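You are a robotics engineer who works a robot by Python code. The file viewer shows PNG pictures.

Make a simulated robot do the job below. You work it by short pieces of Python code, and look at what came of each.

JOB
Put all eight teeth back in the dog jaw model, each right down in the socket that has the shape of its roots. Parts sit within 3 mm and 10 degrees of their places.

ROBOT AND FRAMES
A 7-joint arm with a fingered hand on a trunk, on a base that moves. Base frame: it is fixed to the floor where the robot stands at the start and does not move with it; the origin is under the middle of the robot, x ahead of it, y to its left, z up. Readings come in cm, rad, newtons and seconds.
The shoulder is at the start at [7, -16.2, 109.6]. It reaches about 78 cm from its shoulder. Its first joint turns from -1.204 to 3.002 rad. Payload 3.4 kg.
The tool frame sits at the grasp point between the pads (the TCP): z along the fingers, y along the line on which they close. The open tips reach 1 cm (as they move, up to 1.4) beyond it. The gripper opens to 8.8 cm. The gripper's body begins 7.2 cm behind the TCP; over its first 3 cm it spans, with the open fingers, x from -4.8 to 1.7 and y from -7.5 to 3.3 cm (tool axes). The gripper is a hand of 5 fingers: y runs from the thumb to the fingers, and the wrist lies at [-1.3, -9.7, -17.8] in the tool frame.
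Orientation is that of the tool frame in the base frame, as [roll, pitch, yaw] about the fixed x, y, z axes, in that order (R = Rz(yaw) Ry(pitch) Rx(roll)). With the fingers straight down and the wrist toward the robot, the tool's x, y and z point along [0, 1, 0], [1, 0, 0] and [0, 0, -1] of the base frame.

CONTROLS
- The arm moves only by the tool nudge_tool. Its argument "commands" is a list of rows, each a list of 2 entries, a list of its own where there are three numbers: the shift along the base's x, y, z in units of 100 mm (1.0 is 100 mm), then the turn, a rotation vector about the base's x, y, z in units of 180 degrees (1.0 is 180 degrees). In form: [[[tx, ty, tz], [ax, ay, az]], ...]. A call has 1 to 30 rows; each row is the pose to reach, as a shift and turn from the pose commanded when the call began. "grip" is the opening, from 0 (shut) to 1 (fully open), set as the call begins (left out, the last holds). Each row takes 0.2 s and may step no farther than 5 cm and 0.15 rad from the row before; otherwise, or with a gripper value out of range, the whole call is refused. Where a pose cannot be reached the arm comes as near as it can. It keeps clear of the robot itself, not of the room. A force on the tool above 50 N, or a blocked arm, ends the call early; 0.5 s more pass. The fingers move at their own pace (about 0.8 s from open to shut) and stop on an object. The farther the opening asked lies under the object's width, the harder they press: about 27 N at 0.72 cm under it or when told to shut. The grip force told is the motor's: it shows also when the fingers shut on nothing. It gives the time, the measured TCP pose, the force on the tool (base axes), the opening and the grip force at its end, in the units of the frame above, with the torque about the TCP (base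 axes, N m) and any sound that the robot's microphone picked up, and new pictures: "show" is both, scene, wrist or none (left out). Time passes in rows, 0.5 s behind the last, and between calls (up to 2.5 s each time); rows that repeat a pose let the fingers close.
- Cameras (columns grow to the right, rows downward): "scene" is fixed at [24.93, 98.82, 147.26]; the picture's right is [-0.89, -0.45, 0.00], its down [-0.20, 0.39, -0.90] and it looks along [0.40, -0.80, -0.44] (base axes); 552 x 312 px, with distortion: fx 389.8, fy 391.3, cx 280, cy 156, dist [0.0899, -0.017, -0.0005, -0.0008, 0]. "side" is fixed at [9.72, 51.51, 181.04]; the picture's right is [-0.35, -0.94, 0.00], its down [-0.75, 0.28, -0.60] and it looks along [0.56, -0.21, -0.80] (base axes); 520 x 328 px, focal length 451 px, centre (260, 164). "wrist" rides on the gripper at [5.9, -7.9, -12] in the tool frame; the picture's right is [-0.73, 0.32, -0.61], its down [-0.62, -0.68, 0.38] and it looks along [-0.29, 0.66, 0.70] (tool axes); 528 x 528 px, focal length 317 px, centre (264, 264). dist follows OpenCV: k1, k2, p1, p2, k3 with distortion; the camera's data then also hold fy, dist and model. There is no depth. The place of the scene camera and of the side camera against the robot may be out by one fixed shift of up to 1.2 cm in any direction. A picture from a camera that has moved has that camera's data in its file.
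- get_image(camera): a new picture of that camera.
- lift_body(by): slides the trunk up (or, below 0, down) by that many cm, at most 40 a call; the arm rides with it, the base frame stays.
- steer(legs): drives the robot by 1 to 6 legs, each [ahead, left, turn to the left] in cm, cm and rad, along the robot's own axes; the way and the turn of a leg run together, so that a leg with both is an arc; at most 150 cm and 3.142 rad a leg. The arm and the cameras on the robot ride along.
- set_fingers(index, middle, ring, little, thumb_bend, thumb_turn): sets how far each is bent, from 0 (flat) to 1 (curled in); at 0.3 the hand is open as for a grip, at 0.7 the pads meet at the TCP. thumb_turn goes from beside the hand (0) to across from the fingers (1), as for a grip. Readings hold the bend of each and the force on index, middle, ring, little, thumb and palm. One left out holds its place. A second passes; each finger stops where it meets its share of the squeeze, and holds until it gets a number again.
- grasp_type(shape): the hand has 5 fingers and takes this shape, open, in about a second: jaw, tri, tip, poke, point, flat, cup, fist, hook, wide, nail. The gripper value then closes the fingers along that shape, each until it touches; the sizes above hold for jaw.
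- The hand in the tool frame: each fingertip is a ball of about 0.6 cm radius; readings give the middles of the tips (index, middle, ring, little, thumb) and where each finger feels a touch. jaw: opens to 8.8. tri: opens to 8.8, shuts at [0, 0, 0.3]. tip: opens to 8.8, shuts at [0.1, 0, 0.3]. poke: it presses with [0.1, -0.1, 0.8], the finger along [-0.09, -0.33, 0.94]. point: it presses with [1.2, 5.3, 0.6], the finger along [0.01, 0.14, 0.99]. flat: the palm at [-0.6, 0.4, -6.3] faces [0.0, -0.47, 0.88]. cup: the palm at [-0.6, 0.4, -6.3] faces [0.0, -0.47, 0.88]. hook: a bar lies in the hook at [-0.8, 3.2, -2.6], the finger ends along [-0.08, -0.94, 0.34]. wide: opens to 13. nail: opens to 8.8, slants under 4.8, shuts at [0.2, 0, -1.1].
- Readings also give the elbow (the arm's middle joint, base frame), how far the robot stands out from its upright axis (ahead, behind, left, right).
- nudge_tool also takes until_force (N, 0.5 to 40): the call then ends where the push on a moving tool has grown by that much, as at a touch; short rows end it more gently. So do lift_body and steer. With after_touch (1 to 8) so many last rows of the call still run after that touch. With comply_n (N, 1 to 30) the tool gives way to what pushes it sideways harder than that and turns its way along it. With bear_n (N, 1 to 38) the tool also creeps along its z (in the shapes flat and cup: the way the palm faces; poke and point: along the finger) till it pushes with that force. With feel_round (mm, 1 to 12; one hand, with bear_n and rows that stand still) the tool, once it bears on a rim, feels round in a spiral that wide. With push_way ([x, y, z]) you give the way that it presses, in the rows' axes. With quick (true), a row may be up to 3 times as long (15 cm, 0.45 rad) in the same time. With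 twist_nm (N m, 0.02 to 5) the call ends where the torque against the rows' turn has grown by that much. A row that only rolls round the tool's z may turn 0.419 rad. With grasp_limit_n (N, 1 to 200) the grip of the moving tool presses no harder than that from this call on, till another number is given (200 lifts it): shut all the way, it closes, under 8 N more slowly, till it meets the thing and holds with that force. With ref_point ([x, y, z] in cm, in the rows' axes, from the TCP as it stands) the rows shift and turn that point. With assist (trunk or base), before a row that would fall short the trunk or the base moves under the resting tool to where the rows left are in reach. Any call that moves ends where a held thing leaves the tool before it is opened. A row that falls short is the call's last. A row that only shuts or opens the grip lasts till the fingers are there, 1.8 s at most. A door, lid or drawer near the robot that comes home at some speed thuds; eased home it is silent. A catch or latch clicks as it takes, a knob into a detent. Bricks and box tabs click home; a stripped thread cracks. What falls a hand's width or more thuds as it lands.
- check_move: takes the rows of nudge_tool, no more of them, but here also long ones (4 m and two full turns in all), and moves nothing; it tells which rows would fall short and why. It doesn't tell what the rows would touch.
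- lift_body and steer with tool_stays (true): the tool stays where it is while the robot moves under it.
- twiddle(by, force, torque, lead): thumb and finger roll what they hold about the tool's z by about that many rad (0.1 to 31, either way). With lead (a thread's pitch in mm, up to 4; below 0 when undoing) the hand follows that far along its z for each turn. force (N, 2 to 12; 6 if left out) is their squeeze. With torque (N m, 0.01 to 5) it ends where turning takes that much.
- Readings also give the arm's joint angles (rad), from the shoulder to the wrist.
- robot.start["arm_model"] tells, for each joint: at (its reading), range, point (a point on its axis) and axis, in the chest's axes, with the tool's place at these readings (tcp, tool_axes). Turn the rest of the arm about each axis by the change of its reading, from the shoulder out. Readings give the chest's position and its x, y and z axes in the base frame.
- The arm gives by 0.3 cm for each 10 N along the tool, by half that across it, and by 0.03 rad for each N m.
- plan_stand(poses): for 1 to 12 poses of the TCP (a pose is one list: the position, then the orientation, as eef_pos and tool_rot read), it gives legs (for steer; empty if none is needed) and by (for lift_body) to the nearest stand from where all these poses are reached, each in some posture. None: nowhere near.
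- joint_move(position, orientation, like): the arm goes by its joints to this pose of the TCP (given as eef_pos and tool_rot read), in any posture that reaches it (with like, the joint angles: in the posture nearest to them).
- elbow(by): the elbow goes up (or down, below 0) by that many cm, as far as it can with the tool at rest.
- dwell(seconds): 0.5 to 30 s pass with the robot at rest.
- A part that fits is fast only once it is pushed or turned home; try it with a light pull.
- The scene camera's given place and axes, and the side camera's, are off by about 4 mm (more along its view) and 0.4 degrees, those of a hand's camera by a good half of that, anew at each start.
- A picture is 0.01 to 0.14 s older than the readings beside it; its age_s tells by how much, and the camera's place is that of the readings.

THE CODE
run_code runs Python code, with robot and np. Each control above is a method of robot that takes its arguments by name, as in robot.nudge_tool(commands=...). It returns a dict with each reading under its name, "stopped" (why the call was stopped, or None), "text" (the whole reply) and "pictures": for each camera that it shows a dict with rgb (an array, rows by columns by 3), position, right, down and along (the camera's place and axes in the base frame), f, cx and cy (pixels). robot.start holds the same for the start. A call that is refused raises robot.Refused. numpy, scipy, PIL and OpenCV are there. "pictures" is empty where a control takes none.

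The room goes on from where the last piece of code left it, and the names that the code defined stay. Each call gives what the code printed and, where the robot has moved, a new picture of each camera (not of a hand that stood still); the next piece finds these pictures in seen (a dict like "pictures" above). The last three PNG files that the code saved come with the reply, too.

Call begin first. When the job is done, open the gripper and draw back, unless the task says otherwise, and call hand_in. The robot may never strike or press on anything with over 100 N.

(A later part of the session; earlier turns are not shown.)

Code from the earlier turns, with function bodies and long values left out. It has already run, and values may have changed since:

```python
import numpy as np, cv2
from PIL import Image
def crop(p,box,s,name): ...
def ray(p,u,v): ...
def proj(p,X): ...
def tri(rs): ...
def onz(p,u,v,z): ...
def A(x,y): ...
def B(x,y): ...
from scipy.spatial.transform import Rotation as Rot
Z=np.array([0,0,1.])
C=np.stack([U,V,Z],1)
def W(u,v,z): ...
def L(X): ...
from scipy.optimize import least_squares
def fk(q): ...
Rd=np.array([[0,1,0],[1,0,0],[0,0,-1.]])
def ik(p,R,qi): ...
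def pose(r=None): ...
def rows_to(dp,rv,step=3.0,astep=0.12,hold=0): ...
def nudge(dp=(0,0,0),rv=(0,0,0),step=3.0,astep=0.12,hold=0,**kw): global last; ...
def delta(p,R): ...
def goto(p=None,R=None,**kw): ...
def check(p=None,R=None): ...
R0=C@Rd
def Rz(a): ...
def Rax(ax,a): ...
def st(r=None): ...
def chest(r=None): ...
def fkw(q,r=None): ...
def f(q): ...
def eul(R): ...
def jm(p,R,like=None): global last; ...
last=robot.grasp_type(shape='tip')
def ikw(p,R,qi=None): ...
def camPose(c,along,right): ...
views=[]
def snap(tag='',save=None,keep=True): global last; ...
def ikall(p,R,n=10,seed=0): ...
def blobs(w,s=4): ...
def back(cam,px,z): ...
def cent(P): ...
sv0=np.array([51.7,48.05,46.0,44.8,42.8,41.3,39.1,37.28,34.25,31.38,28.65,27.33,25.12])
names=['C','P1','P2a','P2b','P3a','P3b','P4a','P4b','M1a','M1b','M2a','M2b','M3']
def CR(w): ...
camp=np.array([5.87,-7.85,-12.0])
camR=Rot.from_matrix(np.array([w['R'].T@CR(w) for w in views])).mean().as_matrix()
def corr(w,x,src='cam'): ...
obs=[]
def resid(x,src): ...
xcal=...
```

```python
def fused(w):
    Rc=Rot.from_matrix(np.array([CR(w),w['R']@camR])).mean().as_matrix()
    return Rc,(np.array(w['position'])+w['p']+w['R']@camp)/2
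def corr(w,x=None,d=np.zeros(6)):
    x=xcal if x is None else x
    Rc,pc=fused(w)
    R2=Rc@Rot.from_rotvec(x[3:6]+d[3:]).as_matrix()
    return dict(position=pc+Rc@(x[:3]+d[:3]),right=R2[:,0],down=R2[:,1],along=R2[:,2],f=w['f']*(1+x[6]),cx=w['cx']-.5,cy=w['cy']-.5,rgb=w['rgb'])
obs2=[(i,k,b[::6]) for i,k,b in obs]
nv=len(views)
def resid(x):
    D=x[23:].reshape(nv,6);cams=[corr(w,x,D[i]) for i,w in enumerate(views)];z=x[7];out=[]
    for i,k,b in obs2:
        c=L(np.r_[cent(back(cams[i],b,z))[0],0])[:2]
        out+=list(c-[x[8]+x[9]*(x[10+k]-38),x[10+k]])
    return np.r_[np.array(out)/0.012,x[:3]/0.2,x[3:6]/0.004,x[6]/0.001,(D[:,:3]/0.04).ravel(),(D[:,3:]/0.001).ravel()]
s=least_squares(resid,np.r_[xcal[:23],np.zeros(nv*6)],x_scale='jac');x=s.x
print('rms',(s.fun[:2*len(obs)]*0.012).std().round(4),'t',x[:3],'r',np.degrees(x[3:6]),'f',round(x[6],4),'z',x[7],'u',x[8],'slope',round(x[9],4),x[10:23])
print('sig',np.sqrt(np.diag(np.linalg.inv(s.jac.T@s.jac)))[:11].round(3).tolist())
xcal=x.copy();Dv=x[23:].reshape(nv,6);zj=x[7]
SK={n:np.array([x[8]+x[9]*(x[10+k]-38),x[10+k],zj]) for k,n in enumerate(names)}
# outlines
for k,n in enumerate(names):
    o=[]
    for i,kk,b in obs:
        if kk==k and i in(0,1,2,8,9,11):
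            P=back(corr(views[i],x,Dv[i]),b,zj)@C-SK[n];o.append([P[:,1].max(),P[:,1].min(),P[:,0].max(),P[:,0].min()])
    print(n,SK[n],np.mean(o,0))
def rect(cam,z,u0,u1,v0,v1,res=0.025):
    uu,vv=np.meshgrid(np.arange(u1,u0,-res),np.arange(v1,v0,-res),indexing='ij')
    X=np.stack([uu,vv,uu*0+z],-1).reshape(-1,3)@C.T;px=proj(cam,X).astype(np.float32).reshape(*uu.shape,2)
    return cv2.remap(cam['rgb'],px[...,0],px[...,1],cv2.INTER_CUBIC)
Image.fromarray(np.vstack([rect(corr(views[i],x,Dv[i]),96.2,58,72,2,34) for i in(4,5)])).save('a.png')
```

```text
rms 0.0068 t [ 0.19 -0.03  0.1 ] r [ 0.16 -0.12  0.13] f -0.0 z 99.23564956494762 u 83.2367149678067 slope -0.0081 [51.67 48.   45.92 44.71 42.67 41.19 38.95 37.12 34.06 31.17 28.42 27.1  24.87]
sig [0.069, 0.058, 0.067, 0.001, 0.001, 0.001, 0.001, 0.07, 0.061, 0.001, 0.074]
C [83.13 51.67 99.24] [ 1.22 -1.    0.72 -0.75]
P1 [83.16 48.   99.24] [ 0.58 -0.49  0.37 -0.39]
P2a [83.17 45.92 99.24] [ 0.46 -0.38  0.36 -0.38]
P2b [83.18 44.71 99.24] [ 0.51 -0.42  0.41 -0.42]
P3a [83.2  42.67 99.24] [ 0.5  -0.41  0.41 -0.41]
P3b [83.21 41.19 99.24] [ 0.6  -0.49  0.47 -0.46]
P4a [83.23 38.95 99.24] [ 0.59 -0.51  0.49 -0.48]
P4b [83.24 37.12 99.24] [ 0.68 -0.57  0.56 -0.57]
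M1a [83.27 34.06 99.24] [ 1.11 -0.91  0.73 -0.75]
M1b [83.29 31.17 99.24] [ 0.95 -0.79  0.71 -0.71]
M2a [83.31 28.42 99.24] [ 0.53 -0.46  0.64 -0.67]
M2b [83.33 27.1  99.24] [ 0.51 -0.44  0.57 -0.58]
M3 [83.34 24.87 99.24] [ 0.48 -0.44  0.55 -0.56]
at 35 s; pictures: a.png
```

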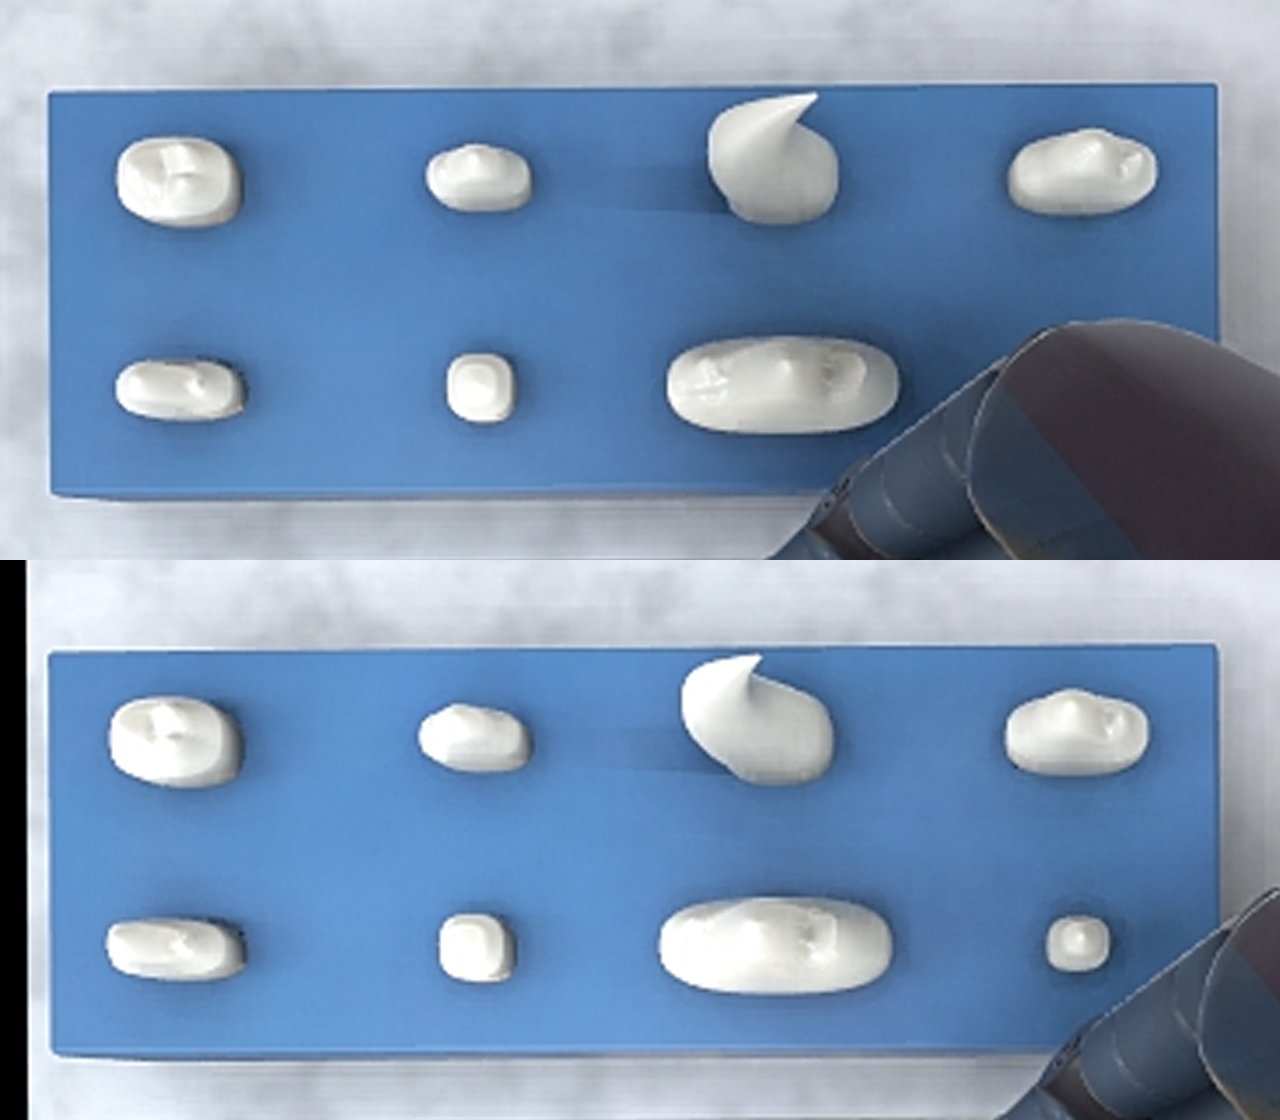

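```python
SKw={n:C@p for n,p in SK.items()}
th0=0.352+0.0081
U=np.array([np.cos(th0),np.sin(th0),0]);V=np.array([-np.sin(th0),np.cos(th0),0]);C=np.stack([U,V,Z],1);R0=C@Rd
SK={n:L(p) for n,p in SKw.items()};print(SK)
goto(W(72,28,109),R0)
for i,(u,v,z,yaw,t) in enumerate([(66,24,107,0,-0.3),(66,14,107,0.3,-0.3),(66,5,106,0.3,-0.3),(66,-2,104,0.3,-0.3)]):
    R=Rz(yaw)@Rax(V,t)@R0
    c=check(W(u,v,z),R)
    if not c.startswith('every'): print(c);continue
    goto(W(u,v,z),R,hold=2);st();snap('tray',save='abcde'[i]+'.png' if i in(0,1,3) else None)
```

```text
{'C': array([83.54, 51.  , 99.24]), 'P1': array([83.54, 47.32, 99.24]), 'P2a': array([83.54, 45.25, 99.24]), 'P2b': array([83.54, 44.03, 99.24]), 'P3a': array([83.54, 41.99, 99.24]), 'P3b': array([83.54, 40.51, 99.24]), 'P4a': array([83.54, 38.27, 99.24]), 'P4b': array([83.54, 36.44, 99.24]), 'M1a': array([83.54, 33.39, 99.24]), 'M1b': array([83.54, 30.5 , 99.24]), 'M2a': array([83.54, 27.75, 99.24]), 'M2b': array([83.54, 26.43, 99.24]), 'M3': array([83.54, 24.19, 99.24])}
uvz [ 66.    23.99 107.  ] rot [ -0.11 -17.17   0.43] F [ 0.29 -0.64 -0.6 ] w 2.54 ff 0.1 q [2.344, 0.646, -2.168, 2.503, -2.241, 1.285, -1.159]
would fall short: row 1 (row 1: joint 4 at its end (1 is at the shoulder); short by 0.9 cm and 0.017 rad; another posture of the arm reaches the last pose; with assist the robot looks for a place from which the rows are in reach)
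fingertips at the last pose, as now bent (base frame): [[58.4, 37.6, 107.3], [56.2, 34.9, 110.7], [56.6, 33.6, 111.2], [57.0, 32.6, 111.7], [55.4, 35.3, 106.1]]
would fall short: row 1, 2, 3 (row 1: joint 4 at its end (1 is at the shoulder); short by 1.0 cm and 0.017 rad; another posture of the arm reaches the last pose; with assist the robot looks for a place from which the rows are in reach)
fingertips at the last pose, as now bent (base frame): [[61.6, 29.2, 106.3], [59.4, 26.5, 109.7], [59.8, 25.2, 110.2], [60.2, 24.2, 110.7], [58.6, 26.9, 105.1]]
would fall short: row 1, 2, 3 (row 1: joint 4 at its end (1 is at the shoulder); short by 1.0 cm and 0.017 rad; another posture of the arm reaches the last pose; with assist the robot looks for a place from which the rows are in reach)
fingertips at the last pose, as now bent (base frame): [[64.0, 22.6, 104.3], [61.9, 19.9, 107.7], [62.3, 18.6, 108.2], [62.7, 17.7, 108.7], [61.1, 20.3, 103.1]]
at 38 s; pictures: scene, wrist, side, a.png
```

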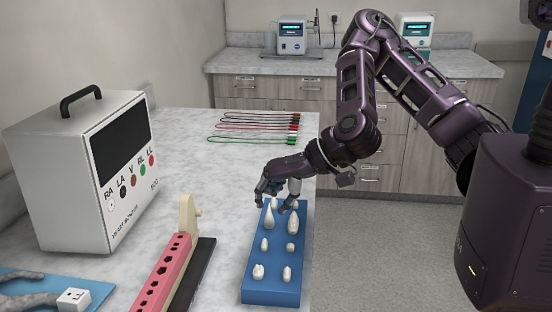

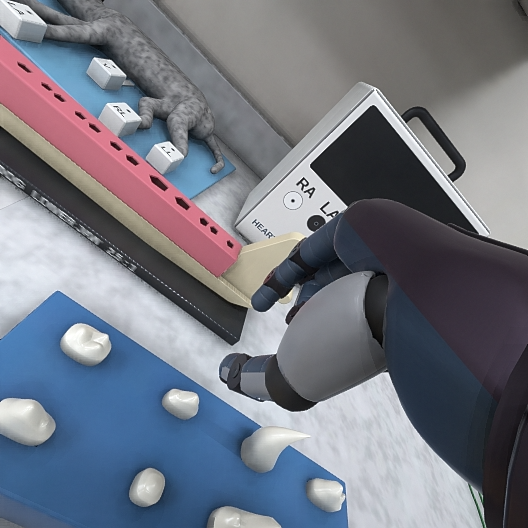

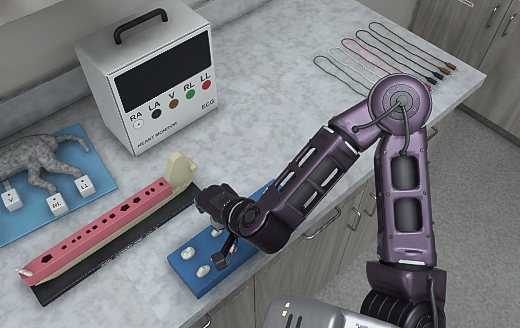

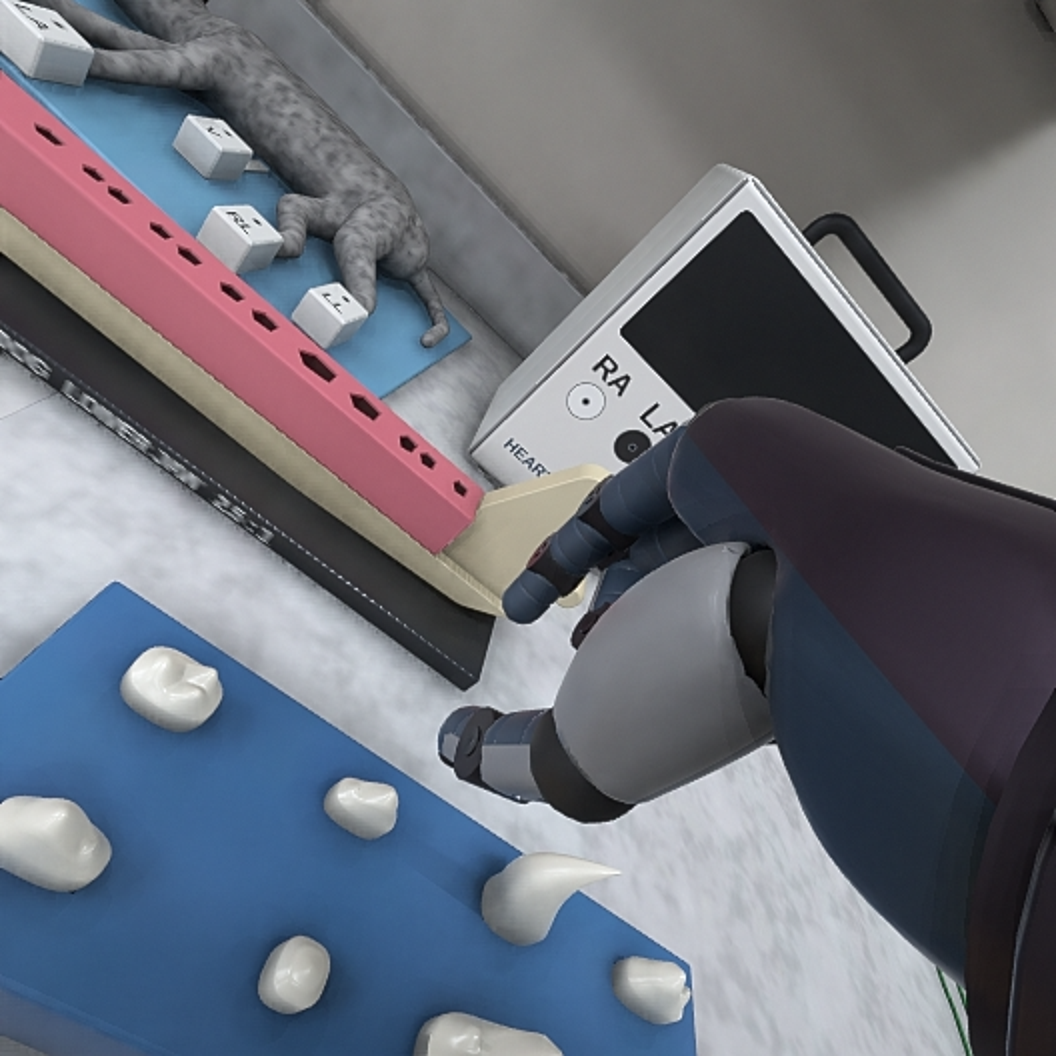

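```python
goto(W(68,28,112),R0);st()
def base():
    x,y,h=last['robot x, y, heading'];return L([x,y,0])[:2],h-th0
def drive(u,v,h=0.0,**kw):
    """straight leg to (u,v), then turn to heading h (relative to the counter normal)"""
    global last
    b,h0=base();d=Rz(-h0)@np.r_[np.array([u,v])-b,0];legs=[]
    if np.linalg.norm(d)>0.5:legs.append([float(d[0]),float(d[1]),0])
    if abs(h-h0)>0.02:legs.append([0,0,float(h-h0)])
    if legs:
        last=robot.steer(legs=legs,**kw)
        if last['stopped']:print('STOP',last['stopped'])
    print('base',*base())
drive(20,18);drive(4,6);st()
for c,al in [((46,22,106),(1,0,-0.15)),((46,12,106),(1,0,-0.15)),((48,22,108),(1,0,-0.2))]:
  for roll in (0,0.4,-0.4):
    p,R=camPose(W(*c),W(*al),Rax(U,roll)@(-V));q,e=ikw(p,R);print(c,roll,L(p),q,round(e,2))
```

```text
uvz [ 68.05  28.16 112.02] rot [-0.06  0.03  0.01] F [-0.09  0.04  0.1 ] w 2.54 ff 0.1 q [2.419, 0.506, -2.053, 2.08, -1.6, 1.15, -1.613]
base [19.92 17.63] -0.0030999999999999917
base [4.25 6.53] -0.008099999999999996
uvz [ 49.83   1.63 112.1 ] rot [-0.06 -0.03 -0.17] F [-0.62 -0.51 -0.1 ] w 2.54 ff 0.1 q [2.419, 0.51, -2.053, 2.082, -1.6, 1.15, -1.614]
(46, 22, 106) 0 [ 60.61  22.49 100.86] [ 2.01 -0.35 -2.57  1.73 -2.86  1.35  0.28] 0.83
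(46, 22, 106) 0.4 [ 60.67  23.58 101.27] [ 1.93 -0.38 -2.57  1.62 -2.86  1.41  0.61] 1.67
(46, 22, 106) -0.4 [ 60.61  21.32 100.9 ] [ 2.09 -0.28 -2.54  1.78 -2.86  1.19 -0.12] 0.01
(46, 12, 106) 0 [ 60.61  12.49 100.86] [ 2.09 -0.16 -2.57  1.97 -2.86  1.41  0.26] 5.0
(46, 12, 106) 0.4 [ 60.67  13.58 101.27] [ 2.05 -0.18 -2.57  1.88 -2.86  1.41  0.62] 5.63
(46, 12, 106) -0.4 [ 60.61  11.32 100.9 ] [ 2.16 -0.1  -2.57  2.   -2.86  1.24 -0.15] 4.05
(48, 22, 108) 0 [ 62.34  22.49 102.16] [ 2.05 -0.32 -2.57  1.69 -2.86  1.22  0.27] 0.35
(48, 22, 108) 0.4 [ 62.42  23.57 102.56] [ 1.95 -0.36 -2.57  1.61 -2.86  1.37  0.62] 0.11
(48, 22, 108) -0.4 [ 62.35  21.33 102.19] [ 2.04 -0.15 -2.41  1.72 -2.86  1.1  -0.32] 0.01
at 43 s; pictures: scene, wrist, side
```

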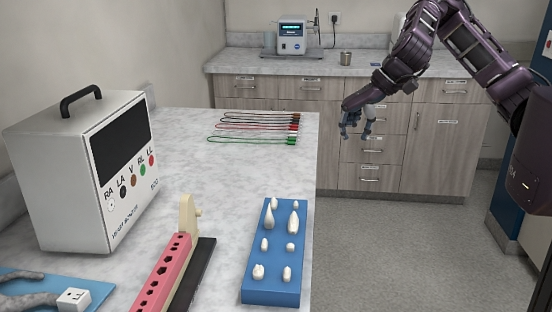

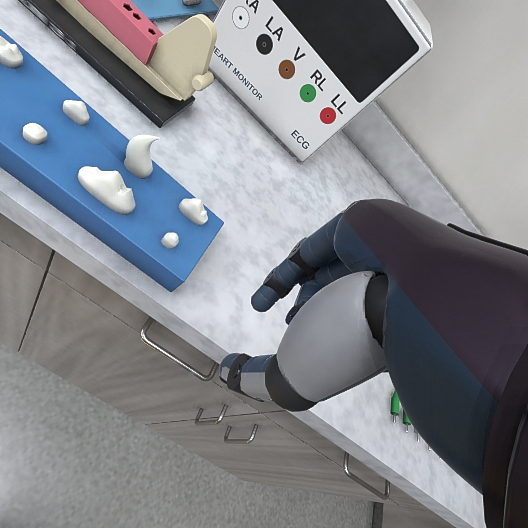

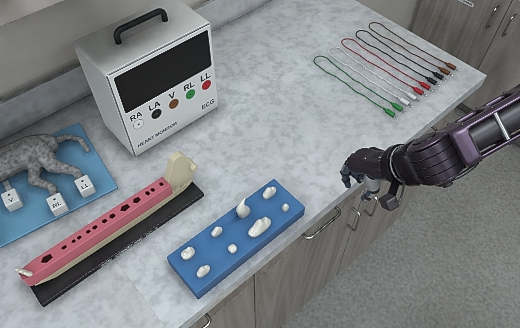

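```python
snap('tray')
def zoom(cam,X,half=3.0,size=400,up=Z):
    """virtual camera aimed at X, upright"""
    X=np.array(X,float);a=X-cam['position'];d=np.linalg.norm(a);a/=d;r=np.cross(a,up);r/=np.linalg.norm(r);dn=np.cross(a,r)
    hx,hy=(half,half) if np.isscalar(half) else half
    ny=int(size*hy/hx)
    gx,gy=np.meshgrid(np.linspace(-hx,hx,size),np.linspace(-hy,hy,ny))
    P=X+gx[...,None]*r+gy[...,None]*dn;px=proj(cam,P.reshape(-1,3)).astype(np.float32).reshape(ny,size,2)
    return cv2.remap(np.ascontiguousarray(cam['rgb']),px[...,0],px[...,1],cv2.INTER_CUBIC)
ims=[]
for i,(u,v,z,yaw,t) in enumerate([(50,0,97,0.3,-0.25),(50,9,96,0.3,-0.25),(50,18,96,0.3,-0.25)]):
    R=Rz(yaw)@Rax(V,t)@R0
    c=check(W(u,v,z),R)
    if not c.startswith('every'): print(c);continue
    goto(W(u,v,z),R,hold=2);st();w=snap('tray')
    ims.append(zoom(corr(w),W(65,v+9,97),(10,4),1200))
Image.fromarray(np.vstack(ims)).save('a.png')
```

```text
uvz [50.24  0.06 96.91] rot [  1.96 -14.1   17.13] F [-0.32  0.01  0.2 ] w 2.54 ff 0.1 q [1.927, 0.716, -2.159, 2.377, -2.634, 1.093, -1.388]
uvz [49.99  9.16 96.05] rot [  2.35 -14.39  17.08] F [ 0.56 -0.21  0.  ] w 2.54 ff 0.1 q [1.822, 0.398, -2.037, 2.262, -2.585, 1.264, -1.258]
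uvz [49.82 17.97 96.01] rot [  2.11 -14.37  17.05] F [0.61 0.2  0.4 ] w 2.54 ff 0.1 q [1.881, 0.061, -2.047, 2.047, -2.447, 1.25, -1.133]
at 47 s; pictures: scene, wrist, side, a.png
```

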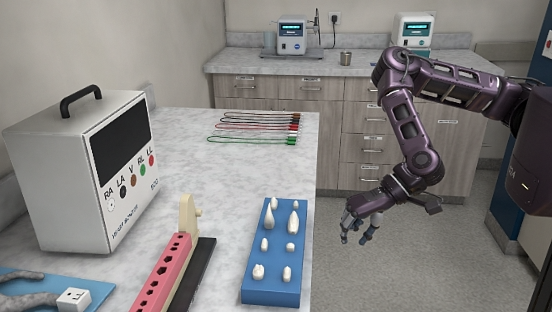

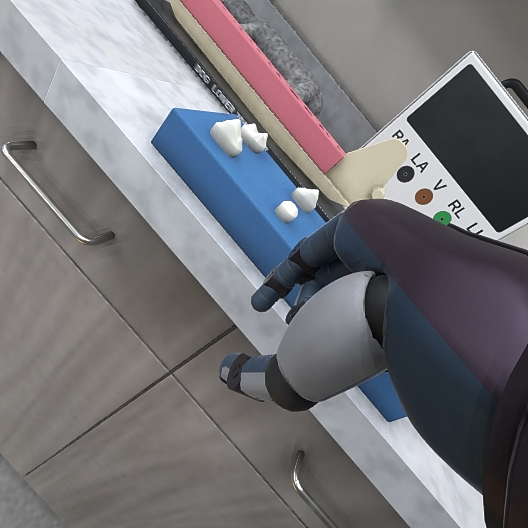

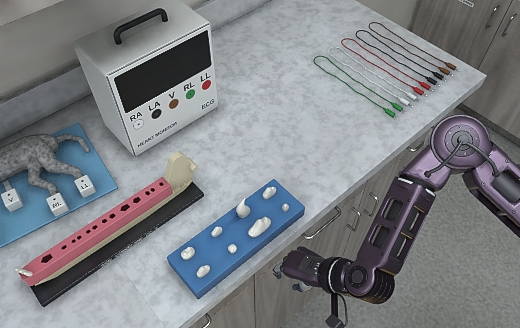

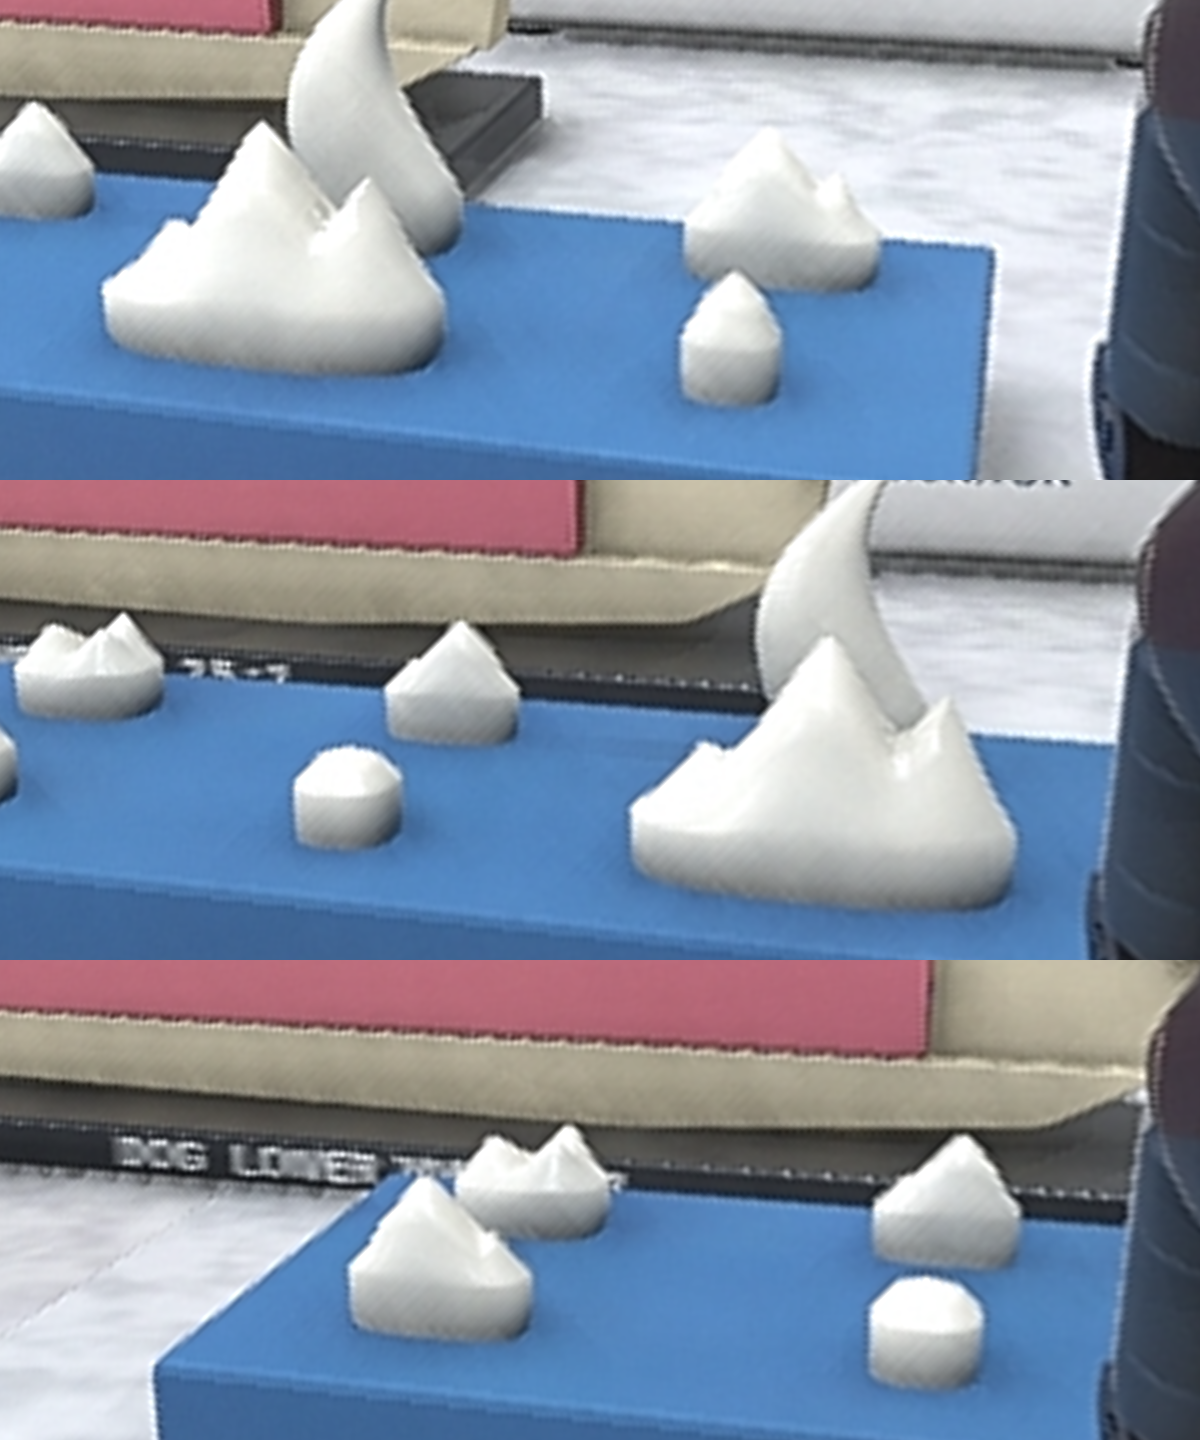

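```python
from scipy.ndimage import map_coordinates
def sample(img,px):return map_coordinates(img,[px[...,1],px[...,0]],order=1,cval=np.nan)
def blueness(w):
    im=w['rgb'].astype(float);return (im[...,2]-im[...,0])/(im[...,2]+im[...,0]+20)
def edgepts(cam,img,P0,P1,n=30,rng_=7,lo=0.12,hi=0.27):
    """points where blueness falls, across the projected edge"""
    a,b=proj(cam,[P0,P1]);t=(b-a)/np.linalg.norm(b-a);nr=np.array([-t[1],t[0]]);out=[]
    for k in np.linspace(0.05,0.95,n):
        c=proj(cam,P0+(P1-P0)*k)[0];ss=np.arange(-rng_,rng_+.01,0.25);pr=sample(img,c+ss[:,None]*nr)
        if np.isnan(pr).any():continue
        e0,e1=pr[:6].mean(),pr[-6:].mean()
        if max(e0,e1)<hi or min(e0,e1)>lo:continue
        m=(e0+e1)/2;j=np.where(np.diff(np.sign(pr-m))!=0)[0]
        if len(j)!=1:continue
        j=j[0];out.append(c+(ss[j]+0.25*(m-pr[j])/(pr[j+1]-pr[j]))*nr)
    return np.array(out).reshape(-1,2)
def traycorn(t):
    u,v,z,a,b,psi=t;Rr=Rz(psi)
    return [C@(np.array([u,v,z])+Rr@np.array([su*a,sv*b,0])) for su,sv in[(1,1),(1,-1),(-1,-1),(-1,1)]]
t0=np.array([64.85,17.6,96.1,5.05,14.6,0])
def trayobs(cam,t):
    cs=traycorn(t);o=[];img=blueness(cam);cl=L(cam['position'])
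    for e in range(4):
        sil=[cl[0]<t[0]+t[3],cl[1]>t[1]-t[4],cl[0]>t[0]-t[3],cl[1]<t[1]+t[4]][e]
        if not sil:continue
        if min((cs[e]-cam['position'])@cam['along'],(cs[(e+1)%4]-cam['position'])@cam['along'])<2:continue
        p=edgepts(cam,img,cs[e],cs[(e+1)%4])
        if len(p)>3:o.append((e,p))
    return o
def edres(cam,t,o):
    cs=traycorn(t);out=[]
    for e,p in o:
        a,b=proj(cam,[cs[e],cs[(e+1)%4]]);tt=(b-a)/np.linalg.norm(b-a);out+=list((p-a)@np.array([-tt[1],tt[0]]))
    return np.array(out)
tv=[i for i,w in enumerate(views) if w['tag']=='tray' or i in(1,7)]
TO={i:trayobs(corr(views[i]),t0) for i in tv};print({i:[(e,len(p)) for e,p in o] for i,o in TO.items()})
def resid(y):
    D=y[6:].reshape(-1,6)
    return np.r_[np.concatenate([edres(corr(views[i],None,D[j]),y[:6],TO[i]) for j,i in enumerate(tv)])/0.6,(D[:,:3]/0.05).ravel(),(D[:,3:]/0.0012).ravel()]
s=least_squares(resid,np.r_[t0,np.zeros(6*len(tv))],x_scale='jac',loss='soft_l1');tray=s.x[:6];print(tray,tray[5]);DT=dict(zip(tv,s.x[6:].reshape(-1,6)))
for i in tv:print(i,DT[i][:3],np.degrees(DT[i][3:]),edres(corr(views[i],None,DT[i]),tray,TO[i]).std().round(2))
```

```text
{1: [(2, 13)], 3: [(0, 30), (1, 15), (2, 7), (3, 30)], 4: [(0, 27), (1, 18), (3, 30)], 5: [(0, 28), (1, 22), (3, 30)], 6: [(0, 14), (1, 25)], 7: [(0, 27)], 12: [(0, 26), (1, 5)], 13: [(0, 18), (1, 30)], 14: [(0, 14)], 15: [(0, 13), (3, 18)], 16: [(0, 7), (3, 26)]}
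[65.02 17.67 95.67  5.14 14.88 -0.  ] -0.0010163640599616319
1 [-0.   -0.02  0.01] [0.03 0.02 0.04] 0.72
3 [ 0.07 -0.01 -0.  ] [ 0.01  0.09 -0.02] 0.1
4 [0.01 0.01 0.04] [-0.02  0.    0.01] 0.07
5 [0.05 0.   0.02] [-0.01  0.07  0.01] 0.16
6 [ 0.05 -0.01 -0.01] [ 0.01  0.06 -0.04] 0.1
7 [ 0. -0.  0.] [-0.  0.  0.] 0.08
12 [ 0.03 -0.01  0.  ] [ 0.02  0.02 -0.05] 0.41
13 [-0.02 -0.01 -0.  ] [ 0.01 -0.01 -0.  ] 0.09
14 [ 0. -0. -0.] [-0.    0.01 -0.08] 0.75
15 [-0.04 -0.03 -0.03] [ 0.   -0.11 -0.01] 0.64
16 [-0.06 -0.04 -0.02] [ 0.02 -0.08  0.01] 0.33
at 47 s; pictures: none, as the robot has not moved
```

```python
T0={'M2':(67.5,29.5),'P2':(67.5,22.0),'C':(67.5,14.3),'P4':(67.5,6.8),'P3':(62.4,29.5),'M3':(62.4,22),'M1':(62.4,14.3),'P1':(62.4,6.8)}
cams={i:corr(views[i],None,DT[i]) for i in tv}
BL={i:blueness(views[i]) for i in tv}
def hull(u0,v0,z,hu=1.8,hv=3.4,res=0.02):
    uu,vv=np.meshgrid(np.arange(u0+hu,u0-hu,-res),np.arange(v0+hv,v0-hv,-res),indexing='ij')
    X=np.stack([uu,vv,uu*0+z],-1).reshape(-1,3)@C.T;m=np.ones(len(X),bool)
    for i in tv:
        px=proj(cams[i],X);b=sample(BL[i],px);br=sample(views[i]['rgb'][...,2].astype(float),px)
        hand=sample(handmask.astype(float),px)>0.01
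        m&=~((b>0.15)&~hand)
    return m.reshape(uu.shape),uu,vv
handmask=np.zeros((528,528),np.uint8)
cv2.fillPoly(handmask,[np.array([(245,300),(270,255),(345,200),(370,193),(450,218),(528,245),(528,528),(478,528),(470,490),(400,430),(380,385),(300,418),(225,398),(213,365),(235,346),(272,348),(285,310),(262,318)])],1)
ims=[];TT={}
for n,(u,v) in T0.items():
    row=[]
    for dz in (0.3,0.6,0.9):
        m,uu,vv=hull(u,v,95.7+dz);k,lab=cv2.connectedComponents(m.astype(np.uint8));m=lab==lab[m.shape[0]//2,m.shape[1]//2]
        print(n,dz,'cen %.2f %.2f'%(uu[m].mean(),vv[m].mean()),'mid %.2f %.2f'%((uu[m].max()+uu[m].min())/2,(vv[m].max()+vv[m].min())/2),'size %.2f %.2f'%(np.ptp(uu[m]),np.ptp(vv[m])))
        row.append(m*255)
    ims.append(np.hstack(row))
Image.fromarray(np.vstack(ims).astype(np.uint8)).resize((510,720)).save('a.png')
Image.fromarray(np.vstack([rect(cams[i],95.7,58,72,2,34) for i in(4,5)])).save('b.png')
```

```text
M2 0.3 cen 67.68 28.98 mid 67.70 28.97 size 2.16 2.74
M2 0.6 cen 67.66 28.95 mid 67.65 28.92 size 2.14 2.84
M2 0.9 cen 67.62 28.93 mid 67.59 28.93 size 2.10 2.66
P2 0.3 cen 67.69 21.45 mid 67.68 21.50 size 1.44 2.32
P2 0.6 cen 67.66 21.43 mid 67.63 21.46 size 1.42 2.40
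P2 0.9 cen 67.62 21.43 mid 67.58 21.43 size 1.40 2.46
C 0.3 cen 67.69 13.97 mid 67.74 14.05 size 2.32 2.86
C 0.6 cen 67.65 13.99 mid 67.68 14.11 size 2.36 3.06
C 0.9 cen 67.61 14.04 mid 67.61 14.13 size 2.42 3.14
P4 0.3 cen 67.68 6.38 mid 67.67 6.40 size 1.86 3.48
P4 0.6 cen 67.62 6.42 mid 67.60 6.43 size 1.88 3.46
P4 0.9 cen 67.56 6.51 mid 67.52 6.49 size 1.92 3.50
P3 0.3 cen 62.44 29.00 mid 62.45 28.98 size 1.38 2.84
P3 0.6 cen 62.43 28.97 mid 62.43 28.96 size 1.42 2.88
P3 0.9 cen 62.42 28.97 mid 62.43 28.93 size 1.42 2.78
M3 0.3 cen 62.49 21.49 mid 62.50 21.54 size 1.72 1.56
M3 0.6 cen 62.47 21.47 mid 62.46 21.51 size 1.68 1.58
M3 0.9 cen 62.43 21.45 mid 62.44 21.46 size 1.60 1.48
M1 0.3 cen 62.49 13.97 mid 62.51 14.04 size 2.42 5.56
M1 0.6 cen 62.45 13.96 mid 62.46 14.02 size 2.40 5.56
M1 0.9 cen 62.41 13.94 mid 62.41 13.92 size 2.38 5.32
P1 0.3 cen 62.49 6.41 mid 62.50 6.44 size 1.36 1.44
P1 0.6 cen 62.45 6.43 mid 62.45 6.45 size 1.34 1.42
P1 0.9 cen 62.41 6.43 mid 62.41 6.41 size 1.34 1.30
at 47 s; pictures: a.png, b.png
```

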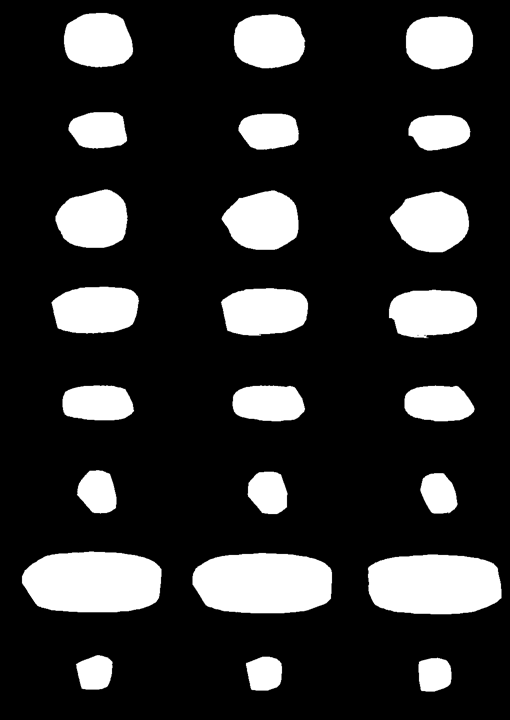

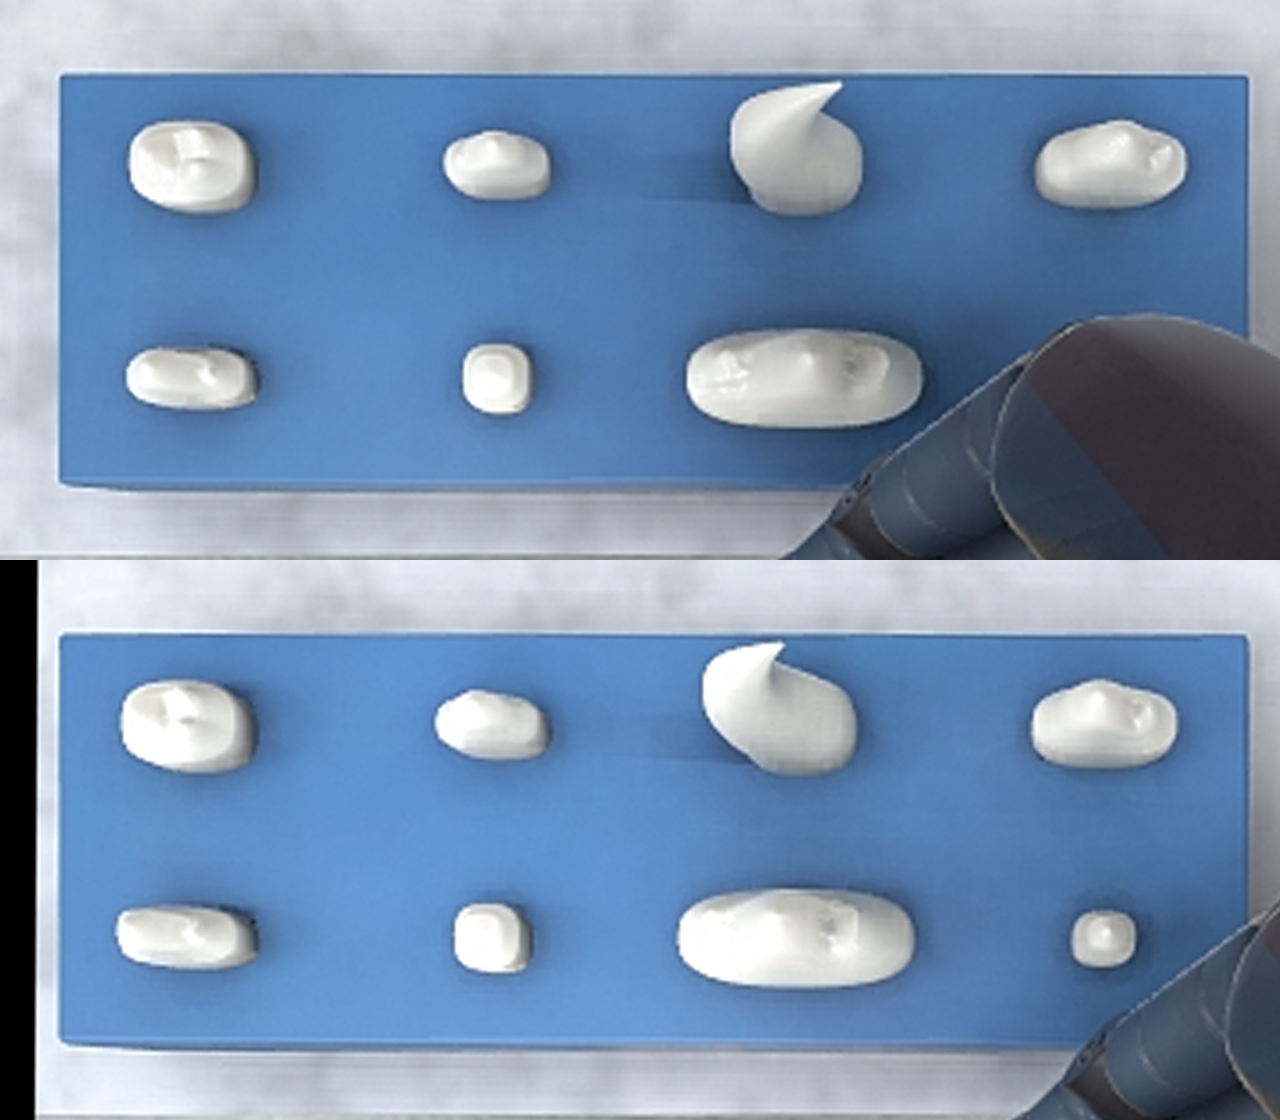

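```python
TP={'M2':(67.62,28.94),'P2':(67.62,21.43),'C':(67.62,13.92),'P4':(67.62,6.41),'P3':(62.42,28.94),'M3':(62.42,21.43),'M1':(62.42,13.92),'P1':(62.42,6.41)}
TW={'M2':2.1,'P2':1.4,'C':2.2,'P4':1.85,'P3':1.4,'M3':1.65,'M1':2.4,'P1':1.33}
JV={'C':51.0,'P1':47.32,'P2':44.65,'P3':41.25,'P4':37.36,'M1':32.08,'M2':27.12,'M3':24.19}
zt=95.72;uj=83.54
goto(W(48,14,110));goto(W(46,10,114),R0);st()
drive(20,18);drive(20,30);st()
goto(W(60,48,120),R0,hold=1);st()
def cam(name):return robot.get_image(camera=name)['pictures'][name]
ims=[]
for sh in('tri','nail','tip'):
    last=robot.grasp_type(shape=sh)
    for g in (0.28,0.16):
        nudge(grip=g,hold=2);print(sh,last['width'],last['fingertips'])
    p,R=pose();ims.append(np.vstack([zoom(cam('scene'),p+[0,0,5],9,450),zoom(corr(snap(keep=False)),p,4,450)]))
Image.fromarray(np.hstack(ims)).save('a.png')
```

```text
uvz [ 45.92  10.21 114.08] rot [0.17 0.21 0.18] F [-0.18 -0.47  0.  ] w 2.54 ff 0.1 q [2.477, 0.269, -1.934, 2.028, -1.463, 1.19, -1.461]
base [19.59 18.13] -0.009099999999999997
base [20.5  29.76] -0.006099999999999994
uvz [ 62.21  33.69 114.1 ] rot [0.11 0.09 0.35] F [ 0.21 -0.29  0.3 ] w 2.54 ff 0.0 q [2.475, 0.269, -1.934, 2.026, -1.464, 1.192, -1.461]
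uvz [ 60.06  47.87 119.99] rot [ 0.11  0.09 -0.22] F [-0.57 -0.1   0.4 ] w 2.54 ff 0.2 q [2.522, -0.155, -1.773, 1.489, -1.239, 1.353, -1.567]
tri 2.4 [[0.7, 1.62, 0.22], [-0.66, 1.67, 0.31], [-2.12, -0.61, -4.67], [-3.11, -0.76, -5.25], [0.02, -1.49, 0.1]]
tri 1.26 [[0.76, 1.21, 0.36], [-0.68, 1.16, 0.31], [-2.12, -0.61, -4.67], [-3.01, -0.73, -5.15], [0.0, -1.28, 0.2]]
nail 2.47 [[0.24, 1.77, -0.92], [-0.81, -0.29, -3.93], [-2.07, -0.61, -4.55], [-3.12, -0.66, -5.2], [0.08, -1.88, -1.08]]
nail 1.32 [[0.29, 1.31, -1.06], [-0.69, -0.25, -3.95], [-2.07, -0.61, -4.55], [-3.12, -0.66, -5.2], [0.23, -1.29, -1.21]]
tip 2.44 [[0.02, 1.8, 0.28], [-0.69, -0.25, -3.95], [-2.07, -0.61, -4.55], [-2.94, -0.7, -5.2], [0.05, -1.92, 0.26]]
tip 1.54 [[0.1, 1.19, 0.3], [-0.63, -0.3, -3.9], [-2.1, -0.59, -4.69], [-3.17, -0.73, -5.18], [0.0, -1.21, 0.22]]
at 69 s; pictures: scene, wrist, side, a.png
```

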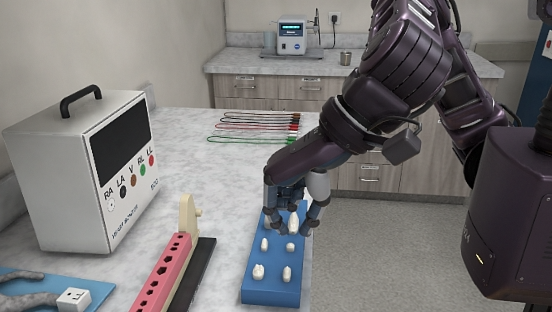

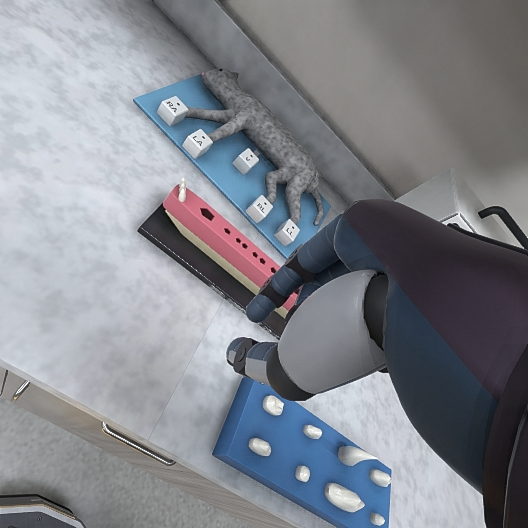

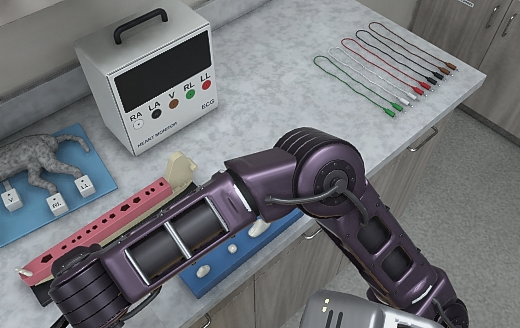

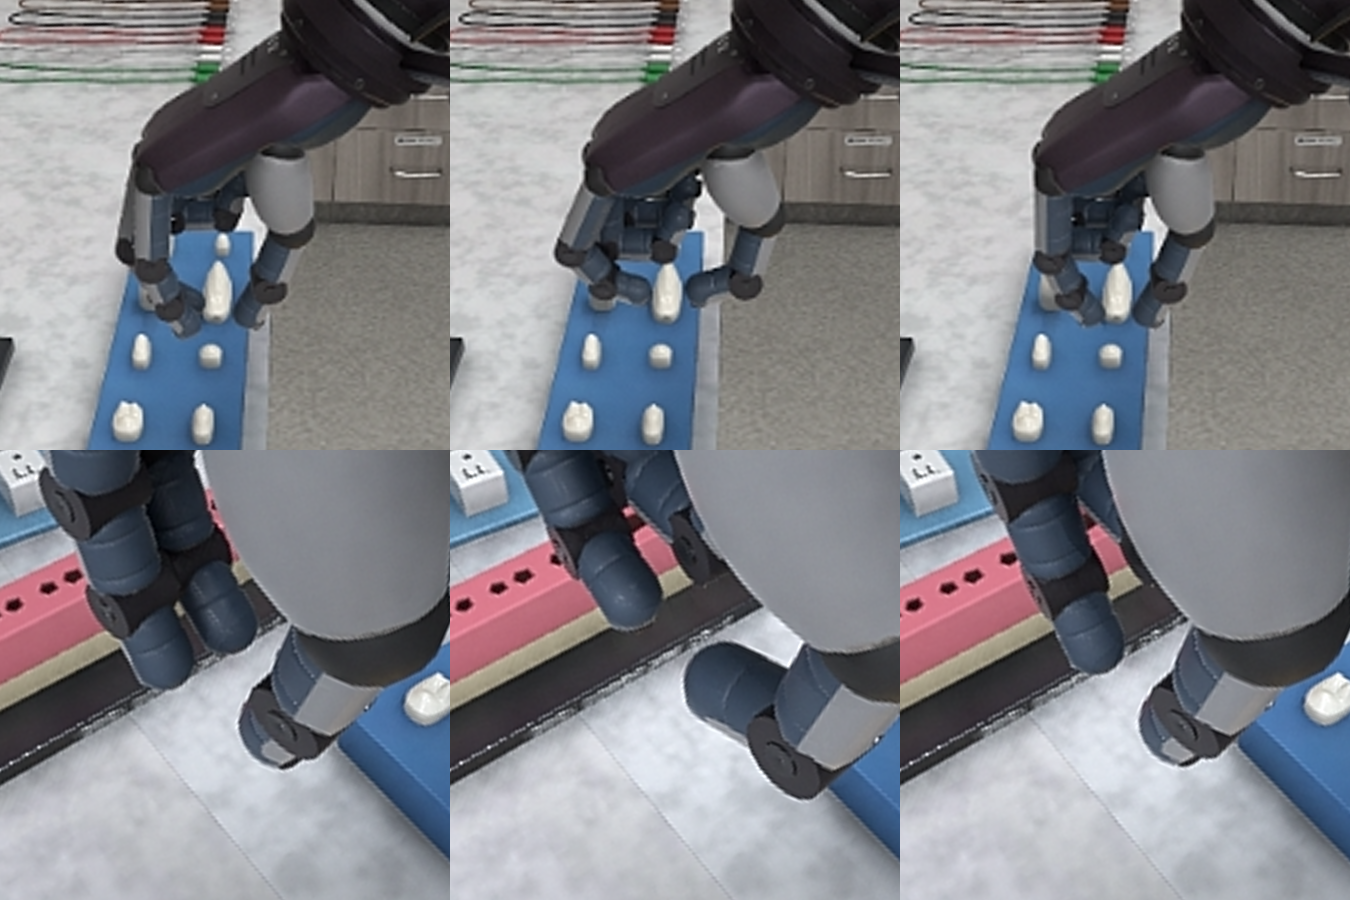

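```python
heR=camR@Rot.from_rotvec(xcal[3:6]).as_matrix();hep=camp+camR@xcal[:3]
def toolof(c):
    Rc=np.stack([c['right'],c['down'],c['along']],1);R=Rc@heR.T;return c['position']-R@hep,R
def look(save=None,verbose=True,use=True):
    w=snap(keep=False);c0=corr(w);so=[];to=[]
    if use:
        for b in blobs(w):
            P=back(c0,b,zj)
            if ((P-c0['position'])@c0['along']).min()<0:continue
            cc,a=cent(P);cc=L(np.r_[cc,zj]);k=min(SK,key=lambda n:np.linalg.norm(SK[n]-cc))
            if np.linalg.norm(SK[k]-cc)<0.45 and abs(a/SA[k]-1)<0.13:so.append((k,b[::4]))
        to=trayobs(c0,tray)
    def f(d):
        c=corr(w,None,d);o=[d[:3]/0.05,d[3:]/0.0012]
        for k,b in so:o.append((L(np.r_[cent(back(c,b,zj))[0],zj])-SK[k])[:2]/0.025)
        if to:o.append(edres(c,tray,to)/1.0)
        return np.concatenate(o)
    s=least_squares(f,np.zeros(6),loss='soft_l1',x_scale=[.05]*3+[.001]*3);c=corr(w,None,s.x);c['p'],c['R']=toolof(c);c['raw']=w
    if verbose:print('look: tool',L(c['p']),'rot',np.degrees(L(Rot.from_matrix(c['R']@R0.T).as_rotvec())),'corr',L(c['position']-c0['position']),'n',len(so),sum(len(p) for e,p in to))
    return c
SA={}
for k,n in enumerate(names):SA[n]=np.median([cent(back(corr(views[i]),b,zj))[1] for i,kk,b in obs if kk==k])
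def settle(p,R,tol=0.05,n=3,**kw):
    for i in range(n):
        c=look(verbose=False);dp=np.array(p)-c['p'];rv=Rot.from_matrix(R@c['R'].T).as_rotvec()
        if np.linalg.norm(dp)<tol and np.linalg.norm(rv)<0.008:break
        nudge(dp,rv if np.linalg.norm(rv)>0.005 else np.zeros(3),hold=1,**kw)
    c=look();return c
def draw(c,pts,X,half=4,size=700,circ=()):
    """upright zoom with marks"""
    X=np.array(X,float);im=zoom(c,X,half,size).copy();a=X-c['position'];d=np.linalg.norm(a);a/=d;r=np.cross(a,Z);r/=np.linalg.norm(r);dn=np.cross(a,r)
    def pj(P):
        e=np.array(P)-c['position'];k=d/(e@a)*size/2/half;return (int(round(size/2+e@r*k)),int(round(size/2+e@dn*k))),k
    for P in pts:cv2.drawMarker(im,pj(P)[0],(255,0,0),cv2.MARKER_CROSS,9,1)
    for P,rad in circ:q,k=pj(P);cv2.circle(im,q,int(rad*k),(0,255,0),1)
    return im
def tips(c):return [c['p']+c['R']@np.array(t) for t in last['fingertips']]
u,v=TP['P3']
goto(W(u,v+4,106),R0,grip=0.3);goto(W(u,v,100),R0,hold=1);c=settle(W(u,v,100),R0);st()
Image.fromarray(draw(c,[W(u,v,zt+0.75)],W(u,v,98),5,900,[(tips(c)[0],.6),(tips(c)[4],.6)])).save('a.png')
```

```text
look: tool [ 62.4   28.95 100.03] rot [-0.24 -0.04 -0.08] corr [-0.01 -0.04  0.06] n 0 14
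uvz [ 62.43  28.98 100.04] rot [-0.11  0.03 -0.05] F [ 0.08 -0.35  0.6 ] w 2.88 ff 0.1 q [2.25, 0.284, -2.196, 2.288, -1.983, 1.096, -1.058]
at 73 s; pictures: scene, wrist, side, a.png
```

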